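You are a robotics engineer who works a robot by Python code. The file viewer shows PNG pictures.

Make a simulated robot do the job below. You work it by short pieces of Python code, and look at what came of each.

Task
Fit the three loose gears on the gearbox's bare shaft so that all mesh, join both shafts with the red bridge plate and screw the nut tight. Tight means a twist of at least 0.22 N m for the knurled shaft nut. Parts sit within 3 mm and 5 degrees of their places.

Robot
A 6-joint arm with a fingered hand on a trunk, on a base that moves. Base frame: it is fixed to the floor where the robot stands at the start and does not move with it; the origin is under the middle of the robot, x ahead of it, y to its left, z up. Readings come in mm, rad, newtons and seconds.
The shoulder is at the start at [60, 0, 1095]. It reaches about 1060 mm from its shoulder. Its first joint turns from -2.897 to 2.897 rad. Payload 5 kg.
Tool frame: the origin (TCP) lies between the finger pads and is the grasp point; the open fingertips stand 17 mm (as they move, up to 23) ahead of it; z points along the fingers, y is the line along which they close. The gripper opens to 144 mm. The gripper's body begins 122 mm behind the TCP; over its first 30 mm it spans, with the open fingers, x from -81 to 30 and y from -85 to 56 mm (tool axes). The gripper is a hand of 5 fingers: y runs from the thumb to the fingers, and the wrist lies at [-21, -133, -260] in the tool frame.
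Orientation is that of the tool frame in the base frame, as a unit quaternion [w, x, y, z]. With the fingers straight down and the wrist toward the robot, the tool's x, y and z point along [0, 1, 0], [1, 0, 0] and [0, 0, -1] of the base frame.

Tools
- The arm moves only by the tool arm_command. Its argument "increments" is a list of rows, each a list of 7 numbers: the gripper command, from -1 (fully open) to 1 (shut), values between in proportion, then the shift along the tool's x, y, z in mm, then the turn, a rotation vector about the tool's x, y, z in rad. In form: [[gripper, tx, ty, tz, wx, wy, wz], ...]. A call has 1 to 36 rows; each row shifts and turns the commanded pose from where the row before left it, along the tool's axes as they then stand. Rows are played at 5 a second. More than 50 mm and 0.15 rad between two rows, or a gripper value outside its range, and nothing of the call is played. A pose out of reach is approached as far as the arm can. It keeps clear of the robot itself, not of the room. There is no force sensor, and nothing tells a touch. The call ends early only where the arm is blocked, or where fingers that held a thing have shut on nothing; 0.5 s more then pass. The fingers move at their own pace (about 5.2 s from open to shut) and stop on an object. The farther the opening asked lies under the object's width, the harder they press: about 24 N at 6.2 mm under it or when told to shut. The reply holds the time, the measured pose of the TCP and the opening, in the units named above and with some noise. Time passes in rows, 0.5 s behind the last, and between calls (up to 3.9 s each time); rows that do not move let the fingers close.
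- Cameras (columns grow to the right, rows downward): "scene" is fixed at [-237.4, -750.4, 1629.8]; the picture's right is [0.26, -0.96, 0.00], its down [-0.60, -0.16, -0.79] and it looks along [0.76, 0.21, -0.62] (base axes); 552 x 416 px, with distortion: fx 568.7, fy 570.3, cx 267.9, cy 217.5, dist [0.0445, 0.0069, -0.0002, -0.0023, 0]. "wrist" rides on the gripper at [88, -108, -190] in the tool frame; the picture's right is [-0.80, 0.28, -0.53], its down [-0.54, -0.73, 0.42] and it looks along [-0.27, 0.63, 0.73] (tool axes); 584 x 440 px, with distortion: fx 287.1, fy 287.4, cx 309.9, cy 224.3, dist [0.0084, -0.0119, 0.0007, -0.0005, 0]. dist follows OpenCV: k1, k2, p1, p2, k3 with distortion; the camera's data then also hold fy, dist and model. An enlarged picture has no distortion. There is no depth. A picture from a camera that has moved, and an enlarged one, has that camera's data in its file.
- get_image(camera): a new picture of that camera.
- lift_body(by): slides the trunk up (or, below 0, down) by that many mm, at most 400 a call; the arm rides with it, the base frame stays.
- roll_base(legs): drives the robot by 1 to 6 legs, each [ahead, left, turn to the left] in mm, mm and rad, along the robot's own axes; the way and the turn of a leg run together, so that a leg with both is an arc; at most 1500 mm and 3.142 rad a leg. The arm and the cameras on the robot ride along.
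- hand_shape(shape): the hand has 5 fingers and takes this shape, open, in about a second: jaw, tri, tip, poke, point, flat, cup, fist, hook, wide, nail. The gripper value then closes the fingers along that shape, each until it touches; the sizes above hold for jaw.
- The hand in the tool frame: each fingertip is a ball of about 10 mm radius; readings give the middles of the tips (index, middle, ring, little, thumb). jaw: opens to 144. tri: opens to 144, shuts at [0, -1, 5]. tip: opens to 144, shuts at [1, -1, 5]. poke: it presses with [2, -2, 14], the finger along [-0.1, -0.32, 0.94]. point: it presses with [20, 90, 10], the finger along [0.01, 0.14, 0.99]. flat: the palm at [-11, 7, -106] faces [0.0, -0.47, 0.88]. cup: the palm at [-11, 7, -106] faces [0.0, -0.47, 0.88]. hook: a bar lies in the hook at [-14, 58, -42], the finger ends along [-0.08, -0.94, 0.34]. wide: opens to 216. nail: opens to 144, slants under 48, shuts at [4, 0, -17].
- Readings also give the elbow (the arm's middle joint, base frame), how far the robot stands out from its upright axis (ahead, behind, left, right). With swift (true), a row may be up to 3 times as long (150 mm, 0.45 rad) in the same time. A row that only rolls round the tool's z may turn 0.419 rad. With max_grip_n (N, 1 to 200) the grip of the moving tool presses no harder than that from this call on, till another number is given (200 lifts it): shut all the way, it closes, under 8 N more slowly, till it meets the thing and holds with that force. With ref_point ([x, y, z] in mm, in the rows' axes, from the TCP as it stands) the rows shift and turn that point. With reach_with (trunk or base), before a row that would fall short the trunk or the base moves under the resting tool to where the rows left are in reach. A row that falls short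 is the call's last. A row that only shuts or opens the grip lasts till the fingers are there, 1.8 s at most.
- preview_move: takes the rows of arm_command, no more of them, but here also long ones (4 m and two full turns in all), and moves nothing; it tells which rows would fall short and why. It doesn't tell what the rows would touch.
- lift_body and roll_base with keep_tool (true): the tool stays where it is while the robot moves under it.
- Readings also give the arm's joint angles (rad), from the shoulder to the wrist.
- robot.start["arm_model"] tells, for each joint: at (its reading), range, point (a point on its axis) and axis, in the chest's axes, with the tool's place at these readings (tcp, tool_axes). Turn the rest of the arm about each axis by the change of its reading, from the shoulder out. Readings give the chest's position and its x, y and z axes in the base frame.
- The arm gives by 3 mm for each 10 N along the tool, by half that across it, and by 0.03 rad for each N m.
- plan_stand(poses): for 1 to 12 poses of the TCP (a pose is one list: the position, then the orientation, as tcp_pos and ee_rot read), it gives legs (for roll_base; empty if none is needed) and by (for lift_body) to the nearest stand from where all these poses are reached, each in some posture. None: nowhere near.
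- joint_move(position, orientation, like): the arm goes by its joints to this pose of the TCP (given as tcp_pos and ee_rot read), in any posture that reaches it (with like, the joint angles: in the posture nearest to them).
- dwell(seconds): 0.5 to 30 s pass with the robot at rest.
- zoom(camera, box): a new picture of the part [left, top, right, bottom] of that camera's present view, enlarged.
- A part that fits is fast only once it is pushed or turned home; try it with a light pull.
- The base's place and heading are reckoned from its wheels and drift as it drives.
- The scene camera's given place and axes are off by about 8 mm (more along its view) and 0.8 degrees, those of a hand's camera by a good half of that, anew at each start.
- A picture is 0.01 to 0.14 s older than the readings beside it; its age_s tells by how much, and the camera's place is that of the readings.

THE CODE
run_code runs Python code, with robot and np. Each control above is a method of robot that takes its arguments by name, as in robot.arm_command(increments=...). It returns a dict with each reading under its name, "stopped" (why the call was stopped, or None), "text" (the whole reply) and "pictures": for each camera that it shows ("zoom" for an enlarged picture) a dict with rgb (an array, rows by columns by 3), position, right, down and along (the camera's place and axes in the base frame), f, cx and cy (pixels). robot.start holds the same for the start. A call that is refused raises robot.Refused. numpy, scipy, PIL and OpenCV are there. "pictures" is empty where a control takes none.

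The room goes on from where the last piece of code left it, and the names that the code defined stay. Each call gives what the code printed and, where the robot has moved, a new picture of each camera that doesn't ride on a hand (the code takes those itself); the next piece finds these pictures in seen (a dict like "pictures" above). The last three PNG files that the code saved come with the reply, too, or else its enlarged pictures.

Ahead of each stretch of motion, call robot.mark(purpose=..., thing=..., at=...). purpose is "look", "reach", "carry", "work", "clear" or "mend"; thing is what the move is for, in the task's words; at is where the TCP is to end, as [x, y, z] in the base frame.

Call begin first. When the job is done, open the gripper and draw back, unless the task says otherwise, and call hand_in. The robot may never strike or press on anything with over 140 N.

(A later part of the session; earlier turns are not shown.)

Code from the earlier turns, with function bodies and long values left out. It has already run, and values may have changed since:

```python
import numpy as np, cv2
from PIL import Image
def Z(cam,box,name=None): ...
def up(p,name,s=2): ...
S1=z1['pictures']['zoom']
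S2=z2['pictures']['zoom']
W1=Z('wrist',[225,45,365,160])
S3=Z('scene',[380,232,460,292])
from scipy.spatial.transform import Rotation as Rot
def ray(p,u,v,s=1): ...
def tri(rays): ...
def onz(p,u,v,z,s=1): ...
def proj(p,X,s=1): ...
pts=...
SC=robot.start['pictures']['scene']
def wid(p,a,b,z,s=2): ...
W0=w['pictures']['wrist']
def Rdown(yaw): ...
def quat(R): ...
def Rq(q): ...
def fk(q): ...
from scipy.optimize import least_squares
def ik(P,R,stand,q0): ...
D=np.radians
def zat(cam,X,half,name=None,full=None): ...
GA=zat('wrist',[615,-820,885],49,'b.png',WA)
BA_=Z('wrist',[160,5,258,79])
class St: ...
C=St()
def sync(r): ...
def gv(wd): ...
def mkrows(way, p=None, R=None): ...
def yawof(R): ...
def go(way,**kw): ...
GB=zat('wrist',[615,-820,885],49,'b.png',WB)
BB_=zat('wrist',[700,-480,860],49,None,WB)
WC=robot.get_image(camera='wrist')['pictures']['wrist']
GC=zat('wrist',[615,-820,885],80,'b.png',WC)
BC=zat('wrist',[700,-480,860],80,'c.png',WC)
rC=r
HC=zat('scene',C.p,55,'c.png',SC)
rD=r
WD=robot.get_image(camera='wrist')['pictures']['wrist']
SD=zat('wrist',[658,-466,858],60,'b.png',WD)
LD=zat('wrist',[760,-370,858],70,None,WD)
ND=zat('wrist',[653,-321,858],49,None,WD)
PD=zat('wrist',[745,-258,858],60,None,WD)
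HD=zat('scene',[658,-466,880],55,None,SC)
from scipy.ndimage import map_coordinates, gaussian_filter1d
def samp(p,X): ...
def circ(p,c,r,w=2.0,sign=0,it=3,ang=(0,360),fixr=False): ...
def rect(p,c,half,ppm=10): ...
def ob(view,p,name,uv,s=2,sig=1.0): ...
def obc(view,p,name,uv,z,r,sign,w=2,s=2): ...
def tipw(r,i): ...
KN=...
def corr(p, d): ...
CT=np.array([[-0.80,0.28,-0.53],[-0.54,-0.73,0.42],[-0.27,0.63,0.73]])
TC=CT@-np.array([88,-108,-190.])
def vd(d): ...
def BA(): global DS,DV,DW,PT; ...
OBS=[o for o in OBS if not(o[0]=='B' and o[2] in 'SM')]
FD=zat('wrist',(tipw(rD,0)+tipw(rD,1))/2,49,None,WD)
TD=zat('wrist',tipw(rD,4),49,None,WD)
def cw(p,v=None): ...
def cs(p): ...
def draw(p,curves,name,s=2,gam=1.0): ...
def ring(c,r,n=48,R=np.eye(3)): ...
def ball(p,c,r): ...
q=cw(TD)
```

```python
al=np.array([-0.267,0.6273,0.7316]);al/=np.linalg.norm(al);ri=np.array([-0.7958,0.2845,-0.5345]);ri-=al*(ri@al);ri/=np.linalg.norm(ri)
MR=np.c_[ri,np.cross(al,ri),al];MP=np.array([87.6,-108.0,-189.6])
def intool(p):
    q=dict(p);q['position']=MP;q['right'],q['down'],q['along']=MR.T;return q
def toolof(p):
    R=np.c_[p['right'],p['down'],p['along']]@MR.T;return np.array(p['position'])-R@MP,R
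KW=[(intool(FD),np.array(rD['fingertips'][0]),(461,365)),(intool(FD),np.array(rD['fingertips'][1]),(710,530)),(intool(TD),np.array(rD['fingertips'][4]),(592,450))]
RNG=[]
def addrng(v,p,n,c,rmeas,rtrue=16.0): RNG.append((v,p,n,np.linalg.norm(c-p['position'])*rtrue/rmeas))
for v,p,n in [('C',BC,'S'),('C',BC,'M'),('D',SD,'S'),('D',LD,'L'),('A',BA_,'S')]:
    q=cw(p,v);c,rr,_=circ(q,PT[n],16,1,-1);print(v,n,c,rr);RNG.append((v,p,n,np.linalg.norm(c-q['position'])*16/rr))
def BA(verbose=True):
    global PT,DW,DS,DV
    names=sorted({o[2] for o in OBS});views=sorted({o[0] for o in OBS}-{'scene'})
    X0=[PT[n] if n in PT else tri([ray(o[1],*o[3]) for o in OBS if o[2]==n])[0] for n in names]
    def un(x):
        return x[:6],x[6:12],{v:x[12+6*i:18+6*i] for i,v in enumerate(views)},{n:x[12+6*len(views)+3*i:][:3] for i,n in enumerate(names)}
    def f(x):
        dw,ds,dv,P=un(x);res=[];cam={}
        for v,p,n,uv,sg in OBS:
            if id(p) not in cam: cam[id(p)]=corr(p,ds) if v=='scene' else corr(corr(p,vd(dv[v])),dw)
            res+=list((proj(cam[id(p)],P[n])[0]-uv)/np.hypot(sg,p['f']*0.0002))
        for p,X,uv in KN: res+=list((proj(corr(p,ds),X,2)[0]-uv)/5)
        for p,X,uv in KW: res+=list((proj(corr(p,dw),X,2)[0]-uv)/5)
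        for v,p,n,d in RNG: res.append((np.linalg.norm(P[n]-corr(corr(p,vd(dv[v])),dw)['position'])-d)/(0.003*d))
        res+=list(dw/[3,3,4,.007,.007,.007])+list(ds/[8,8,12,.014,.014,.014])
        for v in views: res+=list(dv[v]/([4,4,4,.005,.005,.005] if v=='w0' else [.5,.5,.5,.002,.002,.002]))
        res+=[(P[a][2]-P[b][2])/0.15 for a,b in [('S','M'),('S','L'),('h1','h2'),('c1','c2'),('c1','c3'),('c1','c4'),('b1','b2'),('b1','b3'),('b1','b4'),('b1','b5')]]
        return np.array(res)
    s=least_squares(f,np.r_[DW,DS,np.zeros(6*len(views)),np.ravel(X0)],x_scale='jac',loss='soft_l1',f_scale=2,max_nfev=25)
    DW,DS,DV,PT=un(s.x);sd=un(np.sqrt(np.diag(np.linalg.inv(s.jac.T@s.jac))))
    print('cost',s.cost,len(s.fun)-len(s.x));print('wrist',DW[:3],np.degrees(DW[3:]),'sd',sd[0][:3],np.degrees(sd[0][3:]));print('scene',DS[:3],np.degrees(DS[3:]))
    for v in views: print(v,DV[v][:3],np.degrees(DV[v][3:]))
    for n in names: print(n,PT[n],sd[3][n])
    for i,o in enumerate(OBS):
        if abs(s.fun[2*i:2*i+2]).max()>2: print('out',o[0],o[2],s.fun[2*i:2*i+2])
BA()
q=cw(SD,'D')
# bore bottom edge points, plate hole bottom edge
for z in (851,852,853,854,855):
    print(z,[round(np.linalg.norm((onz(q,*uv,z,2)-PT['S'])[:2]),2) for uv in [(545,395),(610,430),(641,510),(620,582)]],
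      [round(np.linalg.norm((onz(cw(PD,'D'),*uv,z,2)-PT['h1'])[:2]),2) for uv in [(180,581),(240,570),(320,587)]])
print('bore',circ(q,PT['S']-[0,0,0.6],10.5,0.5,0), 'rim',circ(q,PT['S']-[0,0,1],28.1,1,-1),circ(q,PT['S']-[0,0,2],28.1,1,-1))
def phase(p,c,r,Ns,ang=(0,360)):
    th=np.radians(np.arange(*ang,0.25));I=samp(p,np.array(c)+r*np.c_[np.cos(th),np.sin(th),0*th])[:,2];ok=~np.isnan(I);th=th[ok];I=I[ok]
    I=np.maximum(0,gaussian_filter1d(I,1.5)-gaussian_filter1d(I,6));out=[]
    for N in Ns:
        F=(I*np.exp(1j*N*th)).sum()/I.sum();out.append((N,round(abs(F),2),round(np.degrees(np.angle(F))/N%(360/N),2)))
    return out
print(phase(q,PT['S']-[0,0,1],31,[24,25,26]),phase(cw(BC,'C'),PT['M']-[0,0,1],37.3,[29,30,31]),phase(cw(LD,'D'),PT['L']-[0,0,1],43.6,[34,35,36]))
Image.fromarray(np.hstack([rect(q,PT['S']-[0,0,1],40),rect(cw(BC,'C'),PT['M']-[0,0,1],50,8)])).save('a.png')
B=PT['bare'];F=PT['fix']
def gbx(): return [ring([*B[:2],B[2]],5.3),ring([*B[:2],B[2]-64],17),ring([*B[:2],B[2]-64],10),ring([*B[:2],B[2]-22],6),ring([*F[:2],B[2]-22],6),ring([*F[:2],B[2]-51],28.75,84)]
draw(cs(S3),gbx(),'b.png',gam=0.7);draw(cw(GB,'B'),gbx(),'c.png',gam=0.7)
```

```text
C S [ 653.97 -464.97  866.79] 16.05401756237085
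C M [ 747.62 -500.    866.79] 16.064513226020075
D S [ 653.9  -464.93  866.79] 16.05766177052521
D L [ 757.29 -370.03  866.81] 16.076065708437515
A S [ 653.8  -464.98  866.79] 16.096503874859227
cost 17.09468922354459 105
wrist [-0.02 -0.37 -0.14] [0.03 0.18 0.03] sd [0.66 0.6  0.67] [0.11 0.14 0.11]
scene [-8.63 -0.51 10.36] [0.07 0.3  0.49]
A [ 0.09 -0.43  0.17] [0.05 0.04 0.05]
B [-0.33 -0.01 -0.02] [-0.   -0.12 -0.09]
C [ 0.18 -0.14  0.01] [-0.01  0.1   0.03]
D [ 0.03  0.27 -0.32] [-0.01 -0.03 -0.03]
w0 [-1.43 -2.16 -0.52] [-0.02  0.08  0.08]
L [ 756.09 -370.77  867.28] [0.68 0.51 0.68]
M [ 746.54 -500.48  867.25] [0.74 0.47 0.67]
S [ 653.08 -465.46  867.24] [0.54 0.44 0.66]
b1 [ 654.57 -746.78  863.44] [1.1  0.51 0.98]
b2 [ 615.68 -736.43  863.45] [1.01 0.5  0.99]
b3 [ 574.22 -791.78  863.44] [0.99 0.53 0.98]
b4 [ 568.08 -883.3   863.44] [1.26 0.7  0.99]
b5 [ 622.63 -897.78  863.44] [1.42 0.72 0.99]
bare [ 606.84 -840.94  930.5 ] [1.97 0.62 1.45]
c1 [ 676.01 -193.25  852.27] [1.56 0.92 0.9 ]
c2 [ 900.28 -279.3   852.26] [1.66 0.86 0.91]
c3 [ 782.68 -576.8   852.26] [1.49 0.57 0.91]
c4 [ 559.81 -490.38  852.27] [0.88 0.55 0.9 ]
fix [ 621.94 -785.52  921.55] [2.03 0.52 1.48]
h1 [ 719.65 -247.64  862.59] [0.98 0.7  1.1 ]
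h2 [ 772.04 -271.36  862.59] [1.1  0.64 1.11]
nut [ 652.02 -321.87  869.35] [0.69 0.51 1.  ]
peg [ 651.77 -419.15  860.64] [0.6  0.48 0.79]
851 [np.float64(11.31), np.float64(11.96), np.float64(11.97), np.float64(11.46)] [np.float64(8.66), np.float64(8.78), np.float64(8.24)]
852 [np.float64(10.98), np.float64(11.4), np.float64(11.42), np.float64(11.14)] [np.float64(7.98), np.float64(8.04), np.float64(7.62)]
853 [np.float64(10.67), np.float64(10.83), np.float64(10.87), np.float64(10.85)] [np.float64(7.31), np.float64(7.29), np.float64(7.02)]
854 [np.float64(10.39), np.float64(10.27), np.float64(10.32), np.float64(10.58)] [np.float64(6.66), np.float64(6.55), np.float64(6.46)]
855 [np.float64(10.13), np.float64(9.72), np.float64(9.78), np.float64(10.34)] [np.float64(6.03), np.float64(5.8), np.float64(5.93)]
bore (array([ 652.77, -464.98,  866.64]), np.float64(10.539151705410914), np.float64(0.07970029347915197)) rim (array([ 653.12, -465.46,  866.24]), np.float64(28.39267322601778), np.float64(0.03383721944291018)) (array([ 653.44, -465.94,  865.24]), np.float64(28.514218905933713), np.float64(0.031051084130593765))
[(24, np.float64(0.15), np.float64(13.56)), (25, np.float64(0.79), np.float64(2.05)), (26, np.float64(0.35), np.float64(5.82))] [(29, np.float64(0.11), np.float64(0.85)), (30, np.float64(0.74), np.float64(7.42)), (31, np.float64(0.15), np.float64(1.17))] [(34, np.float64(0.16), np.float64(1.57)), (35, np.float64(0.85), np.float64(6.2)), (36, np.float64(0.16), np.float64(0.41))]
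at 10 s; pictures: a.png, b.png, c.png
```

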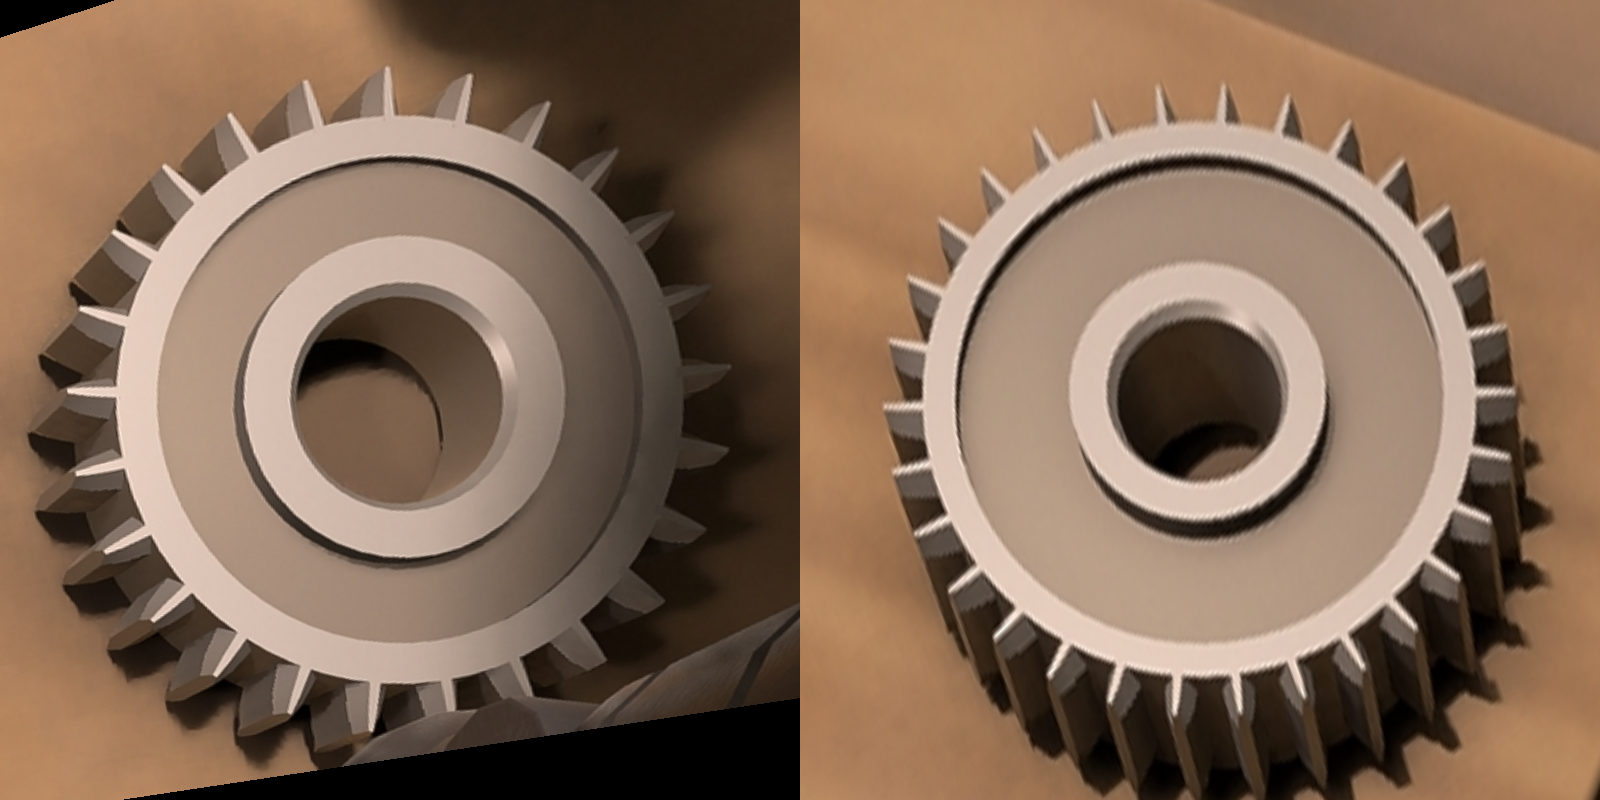

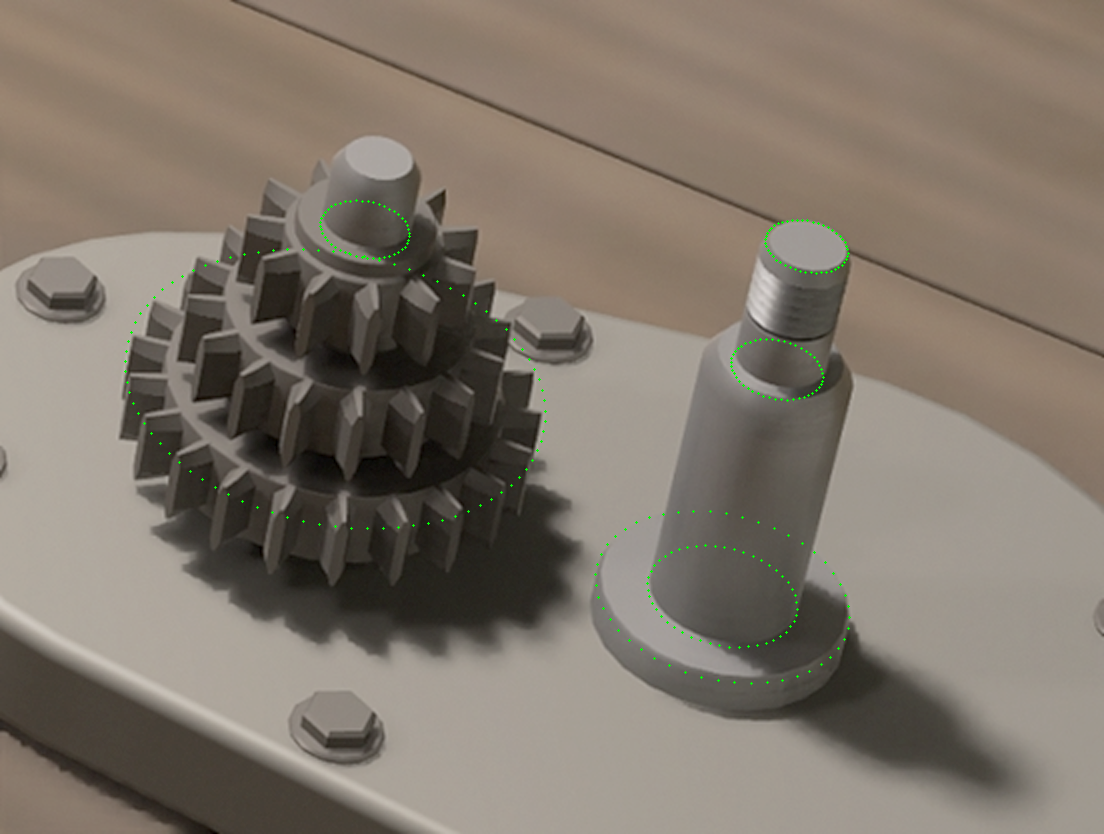

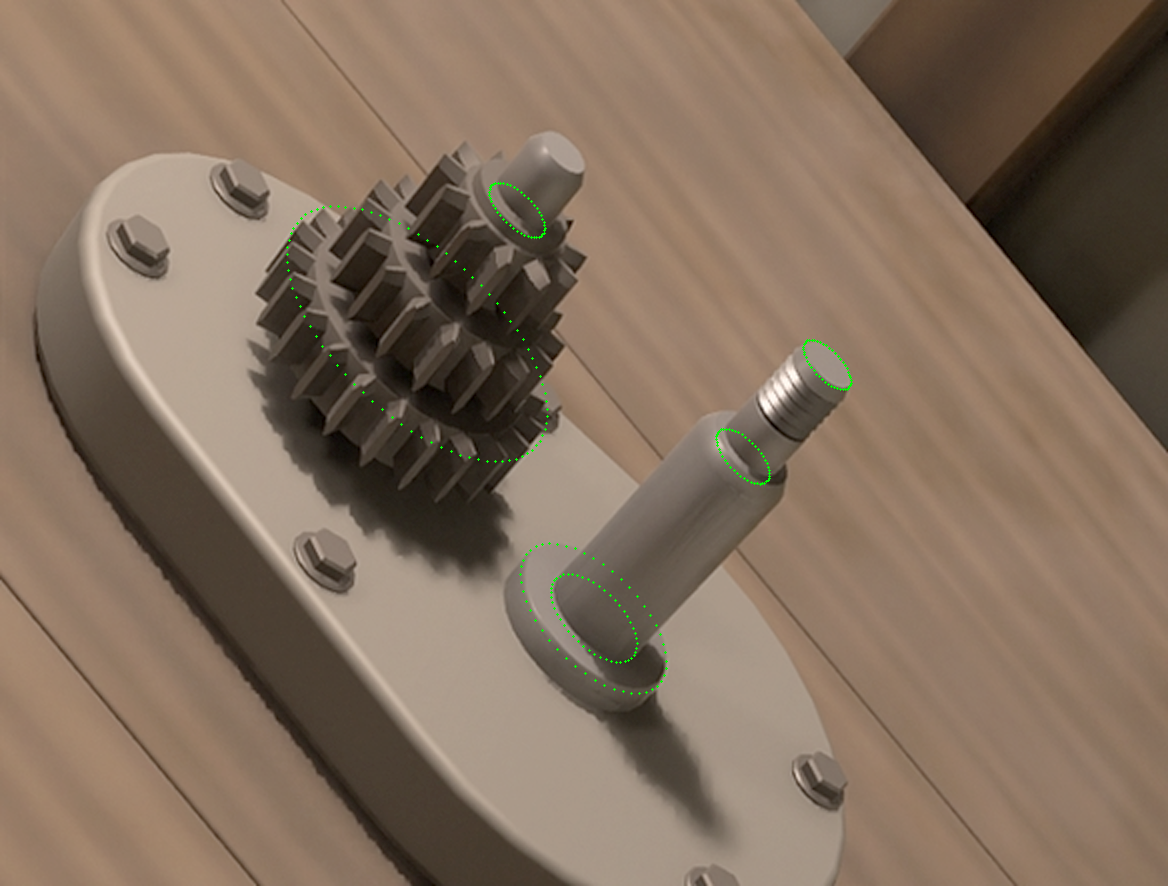

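```python
Ry=Rdown(D(16.5));P=PT['S'].copy()-1.0*Ry[:,1];P[2]=869.8
robot.mark(purpose='reach',thing='small gear',at=P.tolist())
r=go([(P+[0,0,20],Ry,gv(81),15),(P,Ry,gv(81),8)]);print(r['fingertips'])
W_=robot.get_image(camera='wrist')['pictures']['wrist']
SE=zat('wrist',PT['S'],85,'a.png',W_);HE=zat('scene',PT['S'],46,'b.png',cs(SC))
print(circ(cw(SE),PT['S'],16,1.5,-1),toolof(SE)[0])
```

```text
t 11.8 rows 7 cmd [ 652.13 -465.75  869.8 ] meas [652.5, -466.4, 878.5] err [ 0.37 -0.65  8.7 ] roterr(deg) [-0.37  1.42 -0.24] w 80.4 stop None
[[11.8, 49.5, 5.0], [-12.2, 50.1, 5.1], [-35.3, -9.9, -78.2], [-50.6, -11.5, -88.1], [-0.2, -51.5, 4.1]]
(array([ 653.2 , -465.89,  867.24]), np.float64(15.720730858446844), np.float64(0.3937258425306389)) [ 654.85 -465.82  879.2 ]
at 12 s; pictures: scene, a.png, b.png
```

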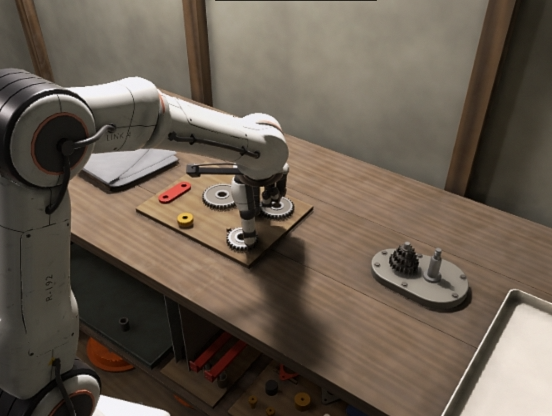

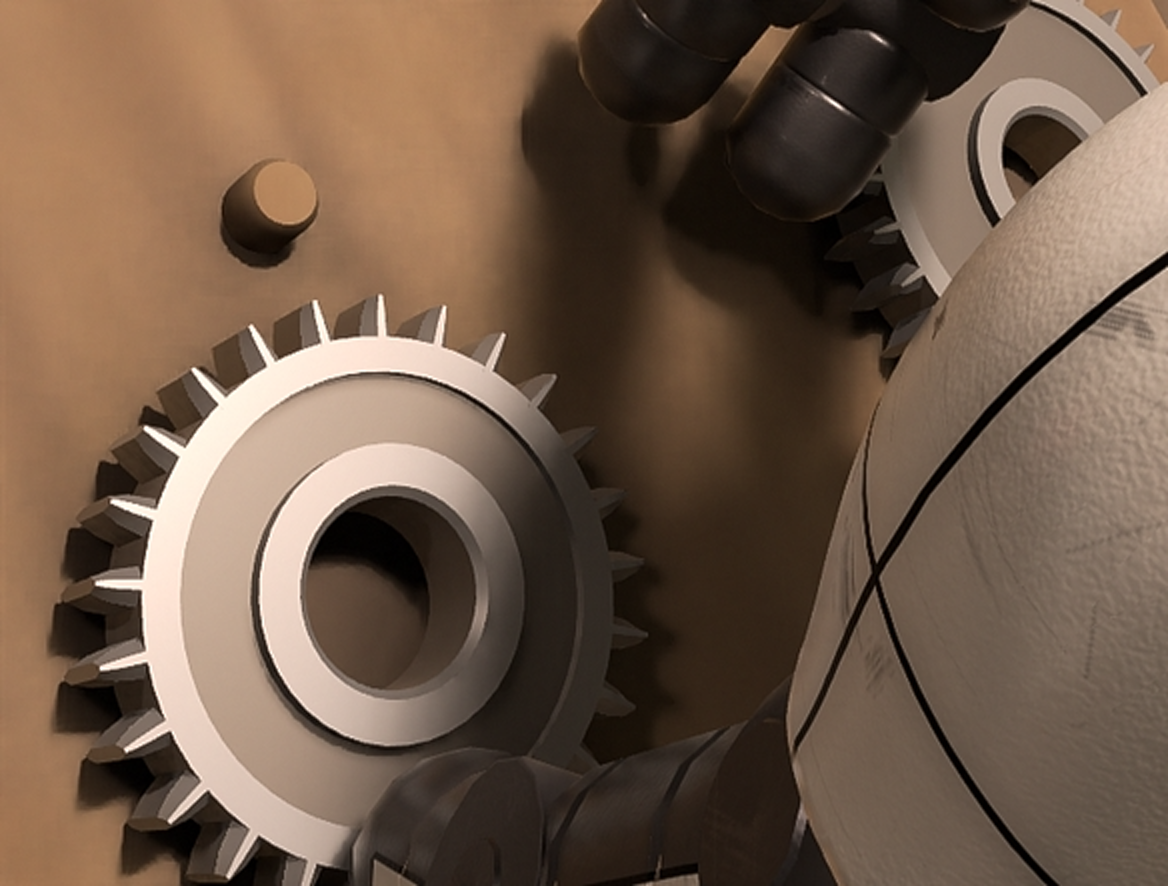

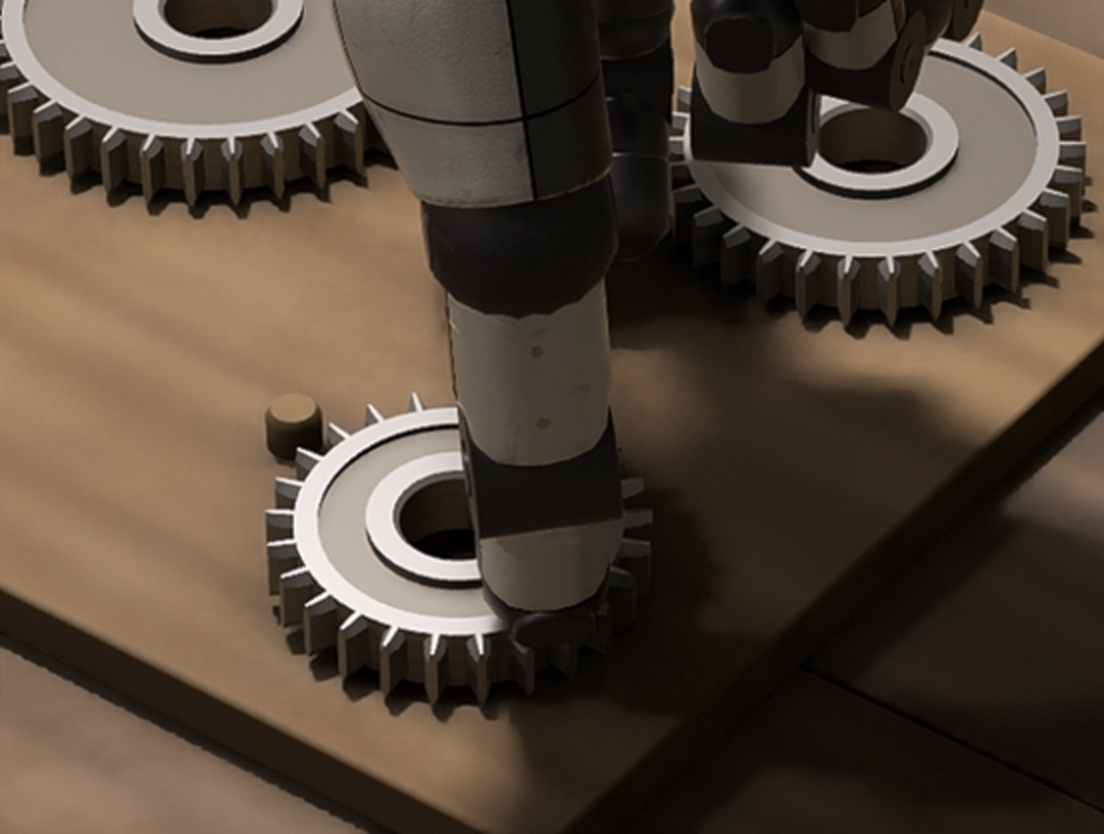

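```python
q=cw(SE);cS,rr,res=circ(q,onz(q,395,590,867.2,2),16,2,-1);print(cS,rr,res)
print(phase(q,cS-[0,0,1],31,[25],(20,200)))
q=cs(HE);print(circ(q,onz(q,459,517,867.2,2),16,2,-1,ang=(10,170)));print(circ(q,PT['M'],16,2,-1))
up(W_,'a.png')
p=cs(Z('scene',[130,150,320,280]));draw(p,[ring(PT[k],r) for k,r in [('L',16),('M',16),('S',16),('nut',16),('h1',7),('h2',7),('peg',4)]],'b.png')
print(r['text'])
```

```text
[ 624.32 -458.59  867.2 ] 16.140974187909254 0.1632122463338721
[(25, np.float64(0.84), np.float64(0.84))]
(array([ 624.25, -459.5 ,  867.2 ]), np.float64(17.471455144350397), np.float64(0.0958813982866662))
(array([ 746.18, -500.84,  867.25]), np.float64(16.01128062623993), np.float64(0.09049107399675904))
time_s: 11.8
tcp_pos: [652.5, -466.4, 878.5]
ee_rot: [-0.008, 0.6, 0.8, -0.01]
width: 80.4
shape: tri
fingertips: [[11.8, 49.5, 5.0], [-12.2, 50.1, 5.1], [-35.3, -9.9, -78.2], [-50.6, -11.5, -88.1], [-0.2, -51.5, 4.1]]
joint angles: [0.394, 0.138, 0.0, 2.016, 0.529, 0.702, -1.386]
elbow: [201.8, -379.0, 1336.1]
joints allow a turn about the tool's z of: [0.175, -1.571]
trunk travel left (down, up): [-399.0, 191.0]
robot x, y, heading: [62.2, -343.8, -0.014]
stands out: [694.0, 319.0, 319.0, 319.0]
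chest position: [62.8, -344.1, 990.4]
chest axes: [[0.9999, -0.0112, -0.0002], [0.0112, 0.9999, -0.0002], [0.0002, 0.0002, 1.0]]
at 12 s; pictures: a.png, b.png
```

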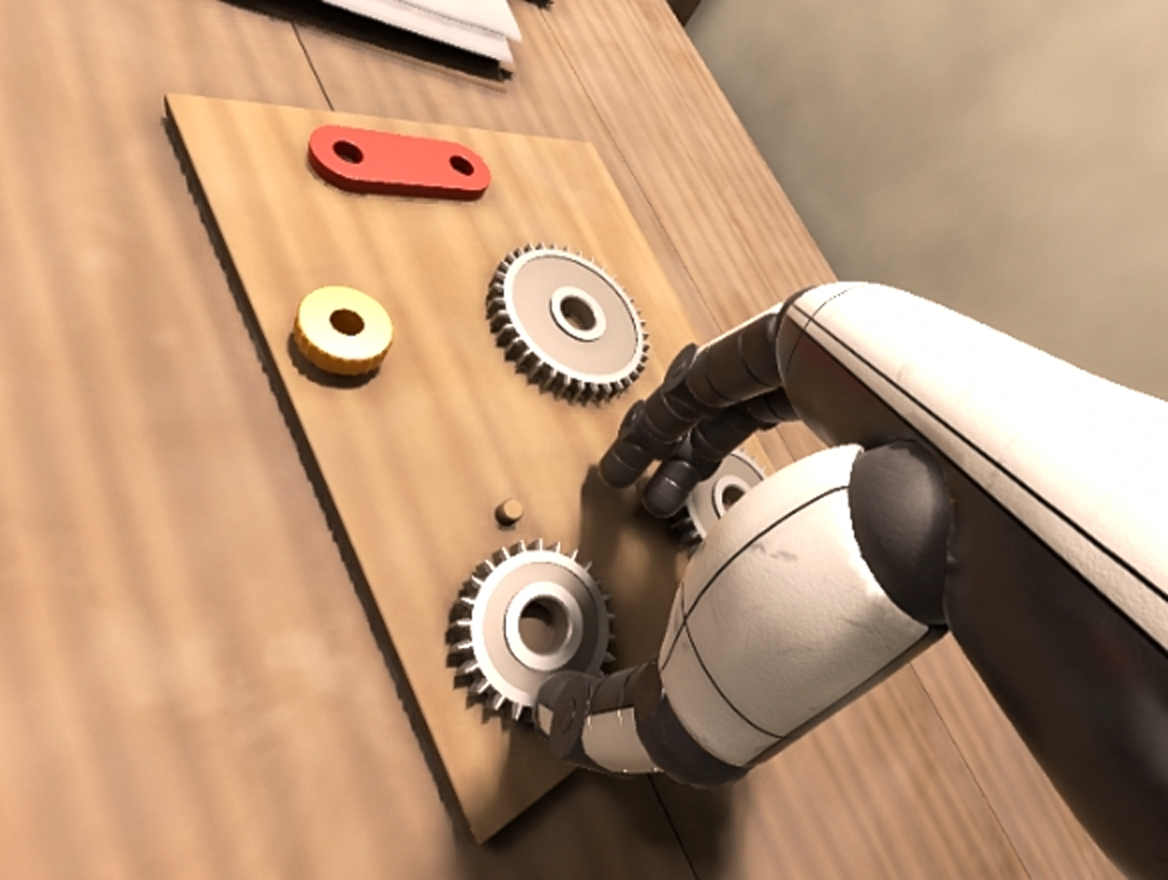

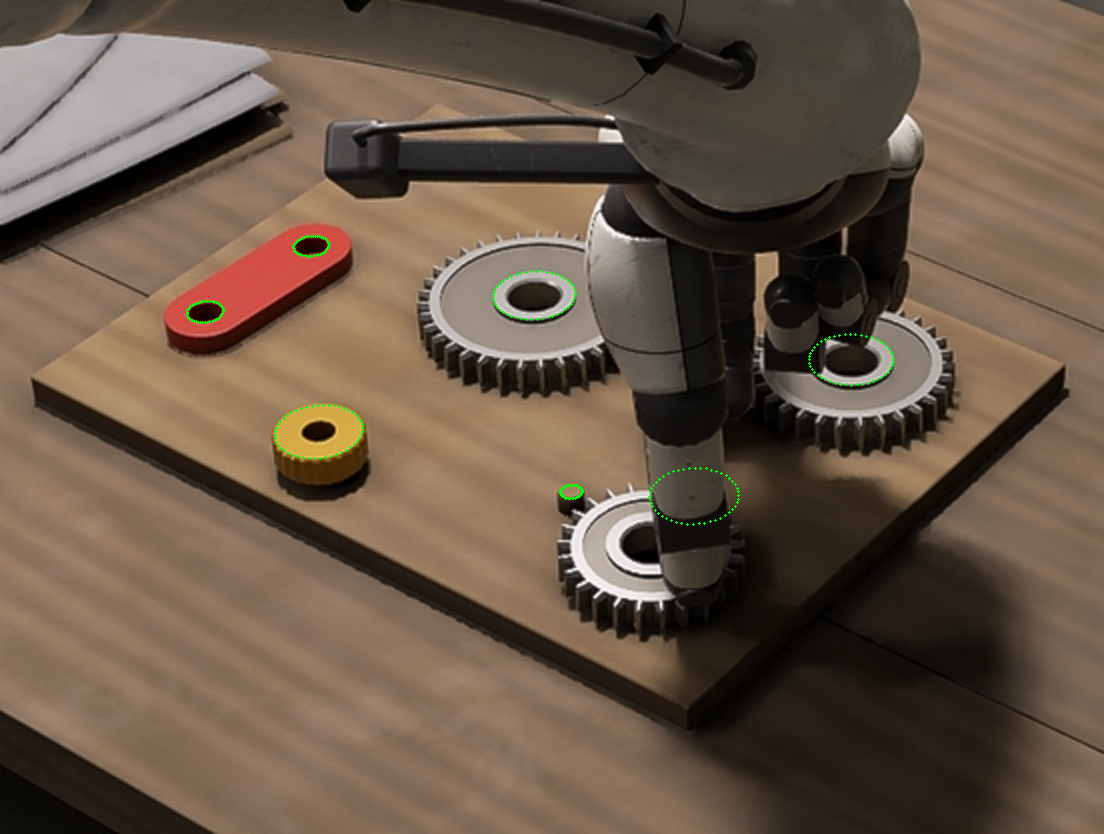

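```python
Ry=Rdown(D(1));P=np.array([624.3,-459,869.8])-1.0*Ry[:,1]
way=[(C.p+[0,0,22],C.R,gv(81),12),(P+[0,0,21],Ry,gv(81),16)]
print(robot.preview_move(increments=mkrows(way)[0])['text'])
robot.mark(purpose='mend',thing='small gear',at=P.tolist())
r=go(way)
def WF(): return robot.get_image(camera='wrist')['pictures']['wrist']
W_=WF();SE=zat('wrist',cS,70,'a.png',W_);q=cw(SE)
cS,rr,res=circ(q,cS,16,2,-1);print(cS,rr,res,phase(q,cS-[0,0,1],31,[25],(0,170)),toolof(SE)[0]);print(r['text'])
```

```text
every row is in reach
fingertips at the last pose, as now bent (base frame): [[673.0, -445.0, 886.0], [674.0, -470.0, 886.0], [614.0, -493.0, 969.0], [613.0, -509.0, 979.0], [572.0, -459.0, 887.0]]
t 13.1 rows 4 cmd [ 623.3  -459.02  890.8 ] meas [622.1, -457.1, 890.1] err [-1.2   1.92 -0.7 ] roterr(deg) [ 0.08 -0.24 -0.43] w 80.5 stop None
[ 622.21 -456.71  867.2 ] 15.931540141631618 0.01798502421558279 [(25, np.float64(0.83), np.float64(1.59))] [ 622.48 -455.76  890.46]
time_s: 13.1
tcp_pos: [622.1, -457.1, 890.1]
ee_rot: [0.001, 0.704, 0.711, 0.002]
width: 80.5
shape: tri
fingertips: [[11.8, 49.5, 5.0], [-12.2, 50.1, 5.1], [-35.3, -9.9, -78.2], [-50.6, -11.5, -88.1], [-0.2, -51.5, 4.1]]
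joint angles: [0.342, -0.033, 0.0, 2.189, 0.424, 0.494, -0.929]
elbow: [144.6, -353.0, 1344.0]
joints allow a turn about the tool's z of: [0.0, -1.745]
trunk travel left (down, up): [-399.0, 191.0]
robot x, y, heading: [62.2, -343.8, -0.014]
stands out: [660.0, 319.0, 319.0, 319.0]
chest position: [63.2, -344.2, 990.1]
chest axes: [[0.9999, -0.0113, -0.0006], [0.0113, 0.9999, -0.0001], [0.0006, 0.0001, 1.0]]
at 13 s; pictures: scene, a.png
```

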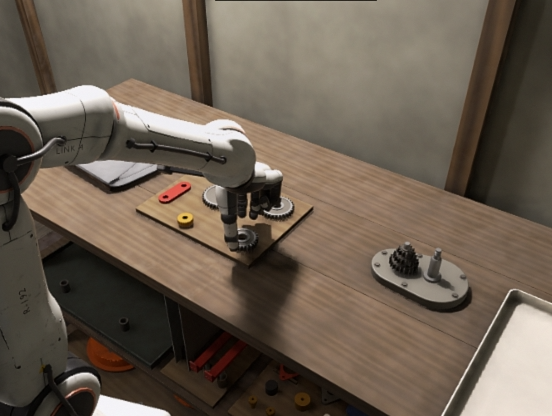

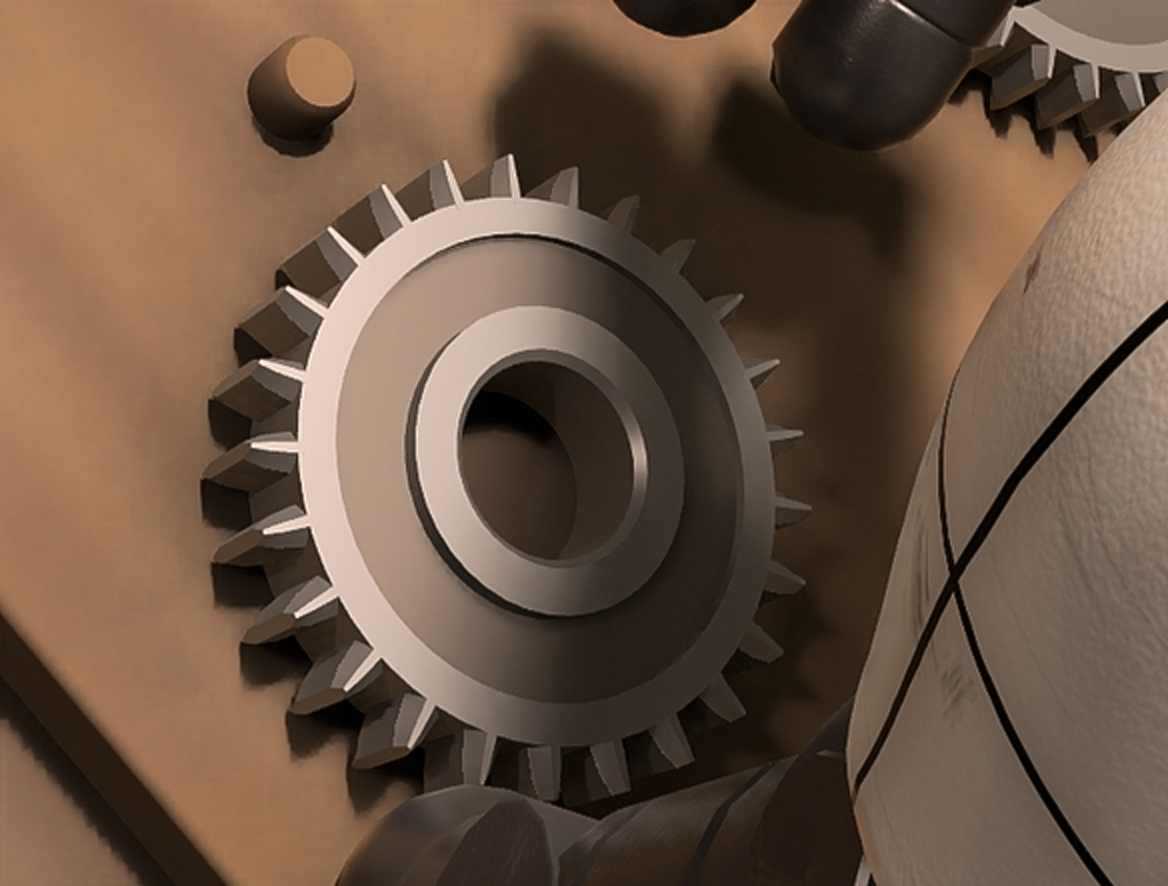

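```python
Ry=Rdown(D(1.6));P=np.array([621.7,-458.6,870.0])
robot.mark(purpose='reach',thing='small gear',at=P.tolist())
r=go([(P,Ry,gv(81),8)])
def grip(g,n=1,**kw):
    r=robot.arm_command(increments=[[float(g),0,0,0,0,0,0]]*n,**kw);C.r=r
    print('t',r['time_s'],'w',r['width'],'err',np.array(r['tcp_pos'])-C.p,'tips',[r['fingertips'][i] for i in (0,1,4)],r['stopped']);return r
if r['tcp_pos'][2]<872:
    r=grip(gv(56),2)
W_=WF();SE=zat('wrist',cS,85,'a.png',W_);q=cw(SE)
c,rr,res=circ(q,cS,16,2,-1);print(c,rr,res,toolof(SE)[0])
HE=zat('scene',cS,46,'b.png',cs(SC))
```

```text
t 14.1 rows 3 cmd [ 621.7 -458.6  870. ] meas [622.0, -457.0, 870.9] err [0.3 1.6 0.9] roterr(deg) [-0.08  0.08 -0.3 ] w 80.5 stop None
t 15.4 w 57.5 err [-0.4  1.7  1.8] tips [[13.1, 39.1, 6.1], [-12.6, 40.0, 5.1], [1.6, -39.3, 3.9]] None
[ 622.73 -456.75  867.2 ] 15.886960934599998 0.020389937346460663 [ 621.95 -457.39  870.35]
at 15 s; pictures: scene, a.png, b.png
```

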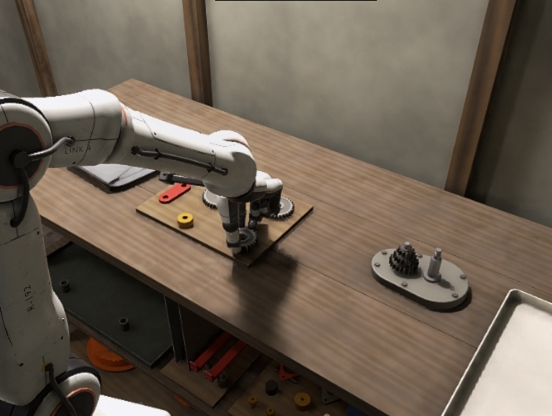

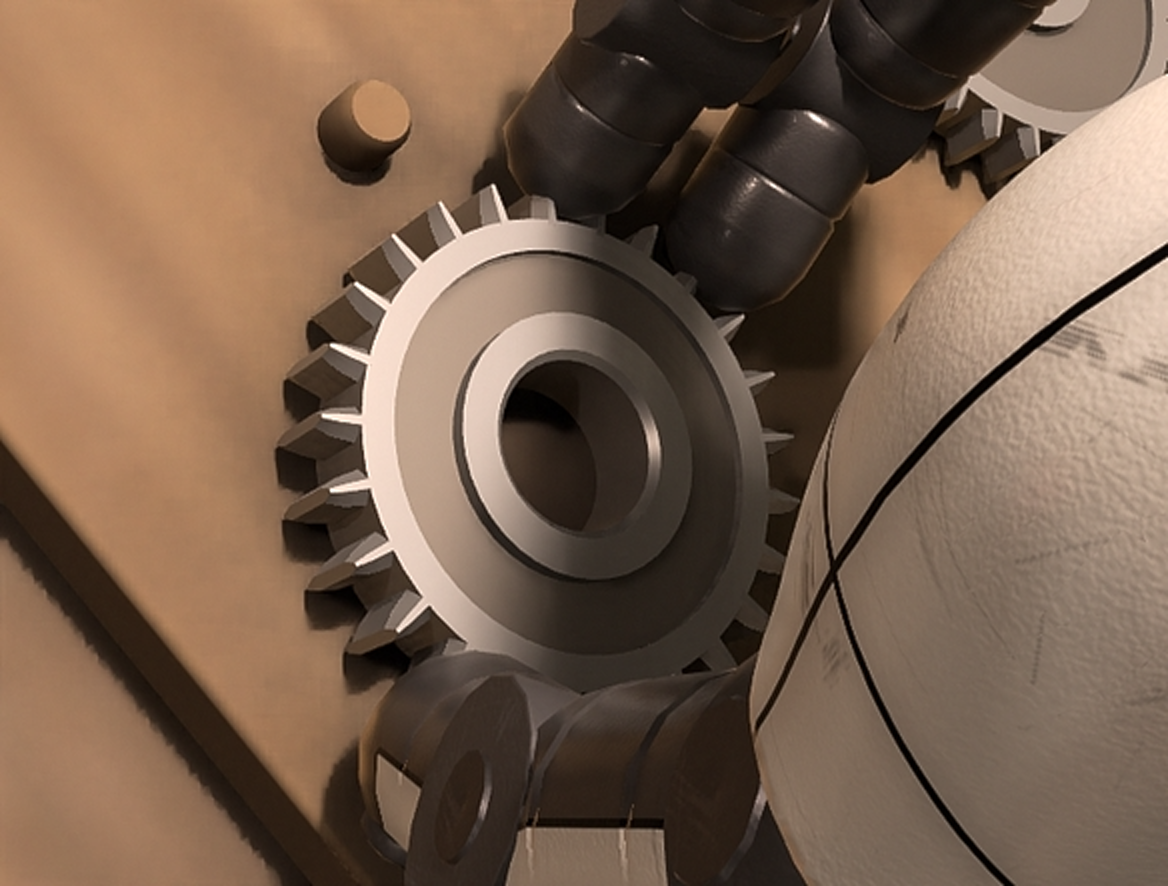

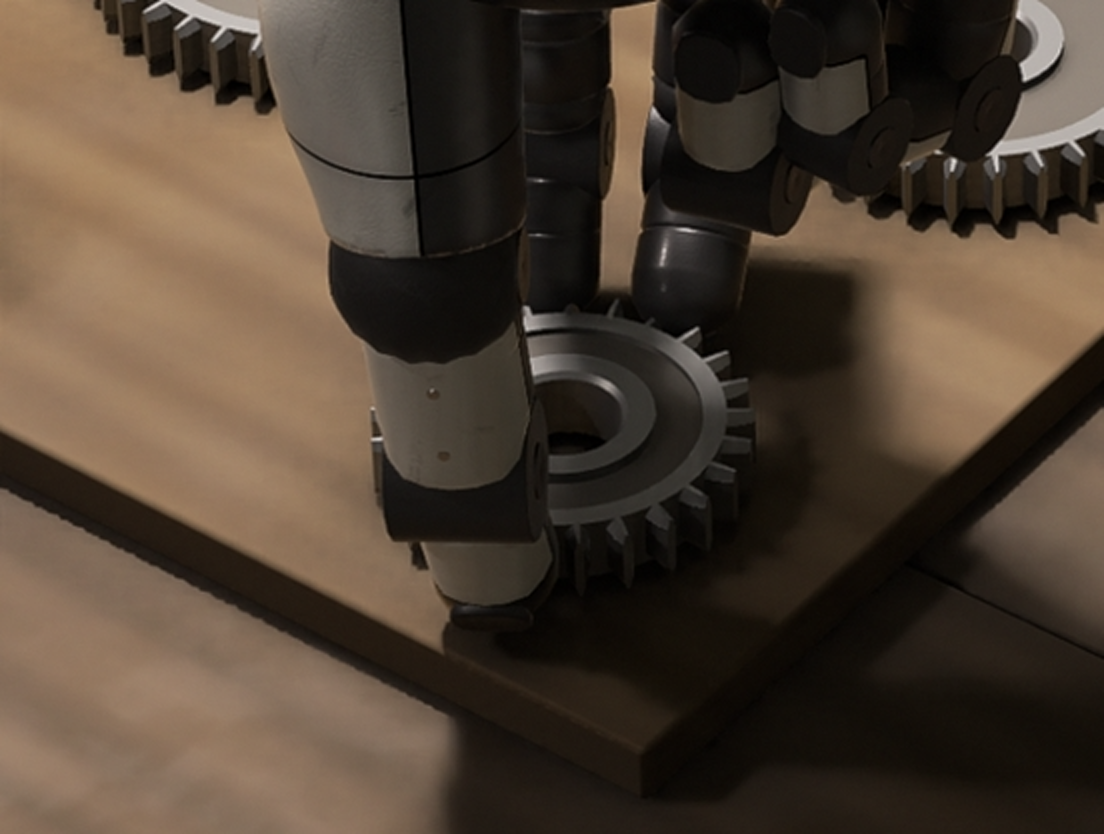

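```python
q=cs(S3);B=PT['bare'];F=PT['fix']
tips3={21:(28.5,[(137,337),(127,375),(140,417),(178,456),(222,486),(277,507),(337,516),(398,512),(453,497),(502,484),(541,412),(532,371)]),
16:(22.3,[(187,296),(201,338),(240,375),(292,400),(353,409),(414,407),(467,389),(507,322)]),
11:(16,[(247,219),(261,258),(310,288),(369,298),(433,298),(474,266),(477,229),(445,189),(269,179)])}
for N,(rr,uvs) in tips3.items():
    s=least_squares(lambda z:[np.linalg.norm((onz(q,*uv,z[0],2)-F)[:2])-z[1] for uv in uvs],[890,rr])
    a=np.array([np.degrees(np.arctan2(*(onz(q,*uv,s.x[0],2)-F)[1::-1])) for uv in uvs]);print(N,s.x,a%(360/N))
ang=np.degrees(np.arctan2(*(F-B)[1::-1]));print('line',ang,np.linalg.norm((F-B)[:2]))
def held(p,c0=(0,1,3.5),R0=None):
    # hub circle of the held gear, in a frame with the tool's axes flipped so z is up
    q=cw(intool(p));Fm=Rdown(0)
    for k in ('position','right','down','along'): q[k]=Fm@q[k]
    return q
qh=held(SE);c,rr,res=circ(qh,[1,0,-3.5],16,2,-1);c=qh['position']+(c-qh['position'])*16/rr;print(c,phase(qh,c-[0,0,1],31,[25],(30,160)))
way=[(C.p+[0,0,25],C.R,gv(50),13),([620,-520,950],Rdown(D(-1)),gv(50),40),([608,-790,965],Rdown(D(-14)),gv(50),48),([606,-841,958],Rdown(D(-15)),gv(50),26)]
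print(robot.preview_move(increments=mkrows(way)[0])['text'])
```

```text
21 [880.45  28.09] [16.73 16.45 16.37 16.67 15.13 13.94 13.21 13.88 15.37 13.82 14.09 14.27]
16 [894.25  21.74] [8.75 8.62 8.07 6.21 5.31 5.74 7.02 5.95]
11 [908.5   15.45] [31.47 27.77 25.05 22.67 23.22 25.87 22.65 23.33 28.72]
line 74.76182810003078 57.432175863475564
[ 1.61 -0.01 -4.55] [(25, np.float64(0.8), np.float64(13.12))]
every row is in reach
fingertips at the last pose, as now bent (base frame): [[647.0, -837.0, 952.0], [642.0, -863.0, 953.0], [589.0, -871.0, 1046.0], [584.0, -886.0, 1054.0], [569.0, -829.0, 954.0]]
at 15 s; pictures: scene
```

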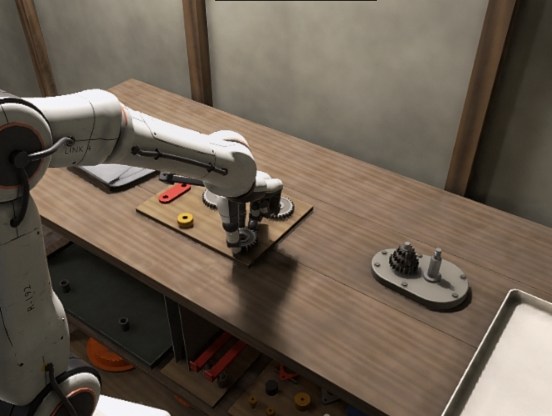

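```python
robot.mark(purpose='carry',thing='small gear',at=[606,-841,887])
g=gv(49);r=grip(g,1)
way=[(C.p+[0,0,26],C.R,g,13),([621,-490,935],Rdown(D(0)),g,30),([618,-560,962],Rdown(D(-3)),g,40),([608,-795,962],Rdown(D(-14)),g,48),([605.3,-841,956],Rdown(D(-15)),g,26)]
r=go(way);print(r['fingertips'])
W_=WF();up(W_,'a.png')
SE=zat('wrist',C.p-[0,0,5],75,None,W_);GE=zat('wrist',[620,-785,895],60,'b.png',W_);HE=zat('scene',[612,-825,915],46,'c.png',cs(SC))
def inhand(p,N,c0=(1.6,0,-4.5)):
    qh=held(p);c,rr,res=circ(qh,c0,16,2.5,-1,it=4);c=qh['position']+(c-qh['position'])*16/rr
    ph=phase(qh,c-[0,0,1],N*1.25-0.2,[N],(30,160));print('in hand',c,round(res,3),ph);return c,ph[0][2]
ch,ph=inhand(SE,25)
```

```text
t 16.1 w 57.4 err [-0.5  1.9  2. ] tips [[12.5, 37.8, 4.8], [-12.6, 40.0, 5.1], [0.3, -39.6, 3.8]] None
t 19.9 rows 13 cmd [ 605.3 -841.   956. ] meas [607.6, -838.6, 956.8] err [2.3 2.4 0.8] roterr(deg) [ 0.16 -0.02  0.05] w 48.7 stop None
[[12.3, 33.8, 5.0], [-13.4, 35.4, 4.9], [-37.1, -10.1, -79.2], [-51.1, -11.8, -87.0], [0.1, -34.6, 4.2]]
in hand [ 2.82 -2.4  -8.23] 0.235 [(25, np.float64(0.46), np.float64(12.83))]
at 20 s; pictures: scene, a.png, b.png, c.png
```

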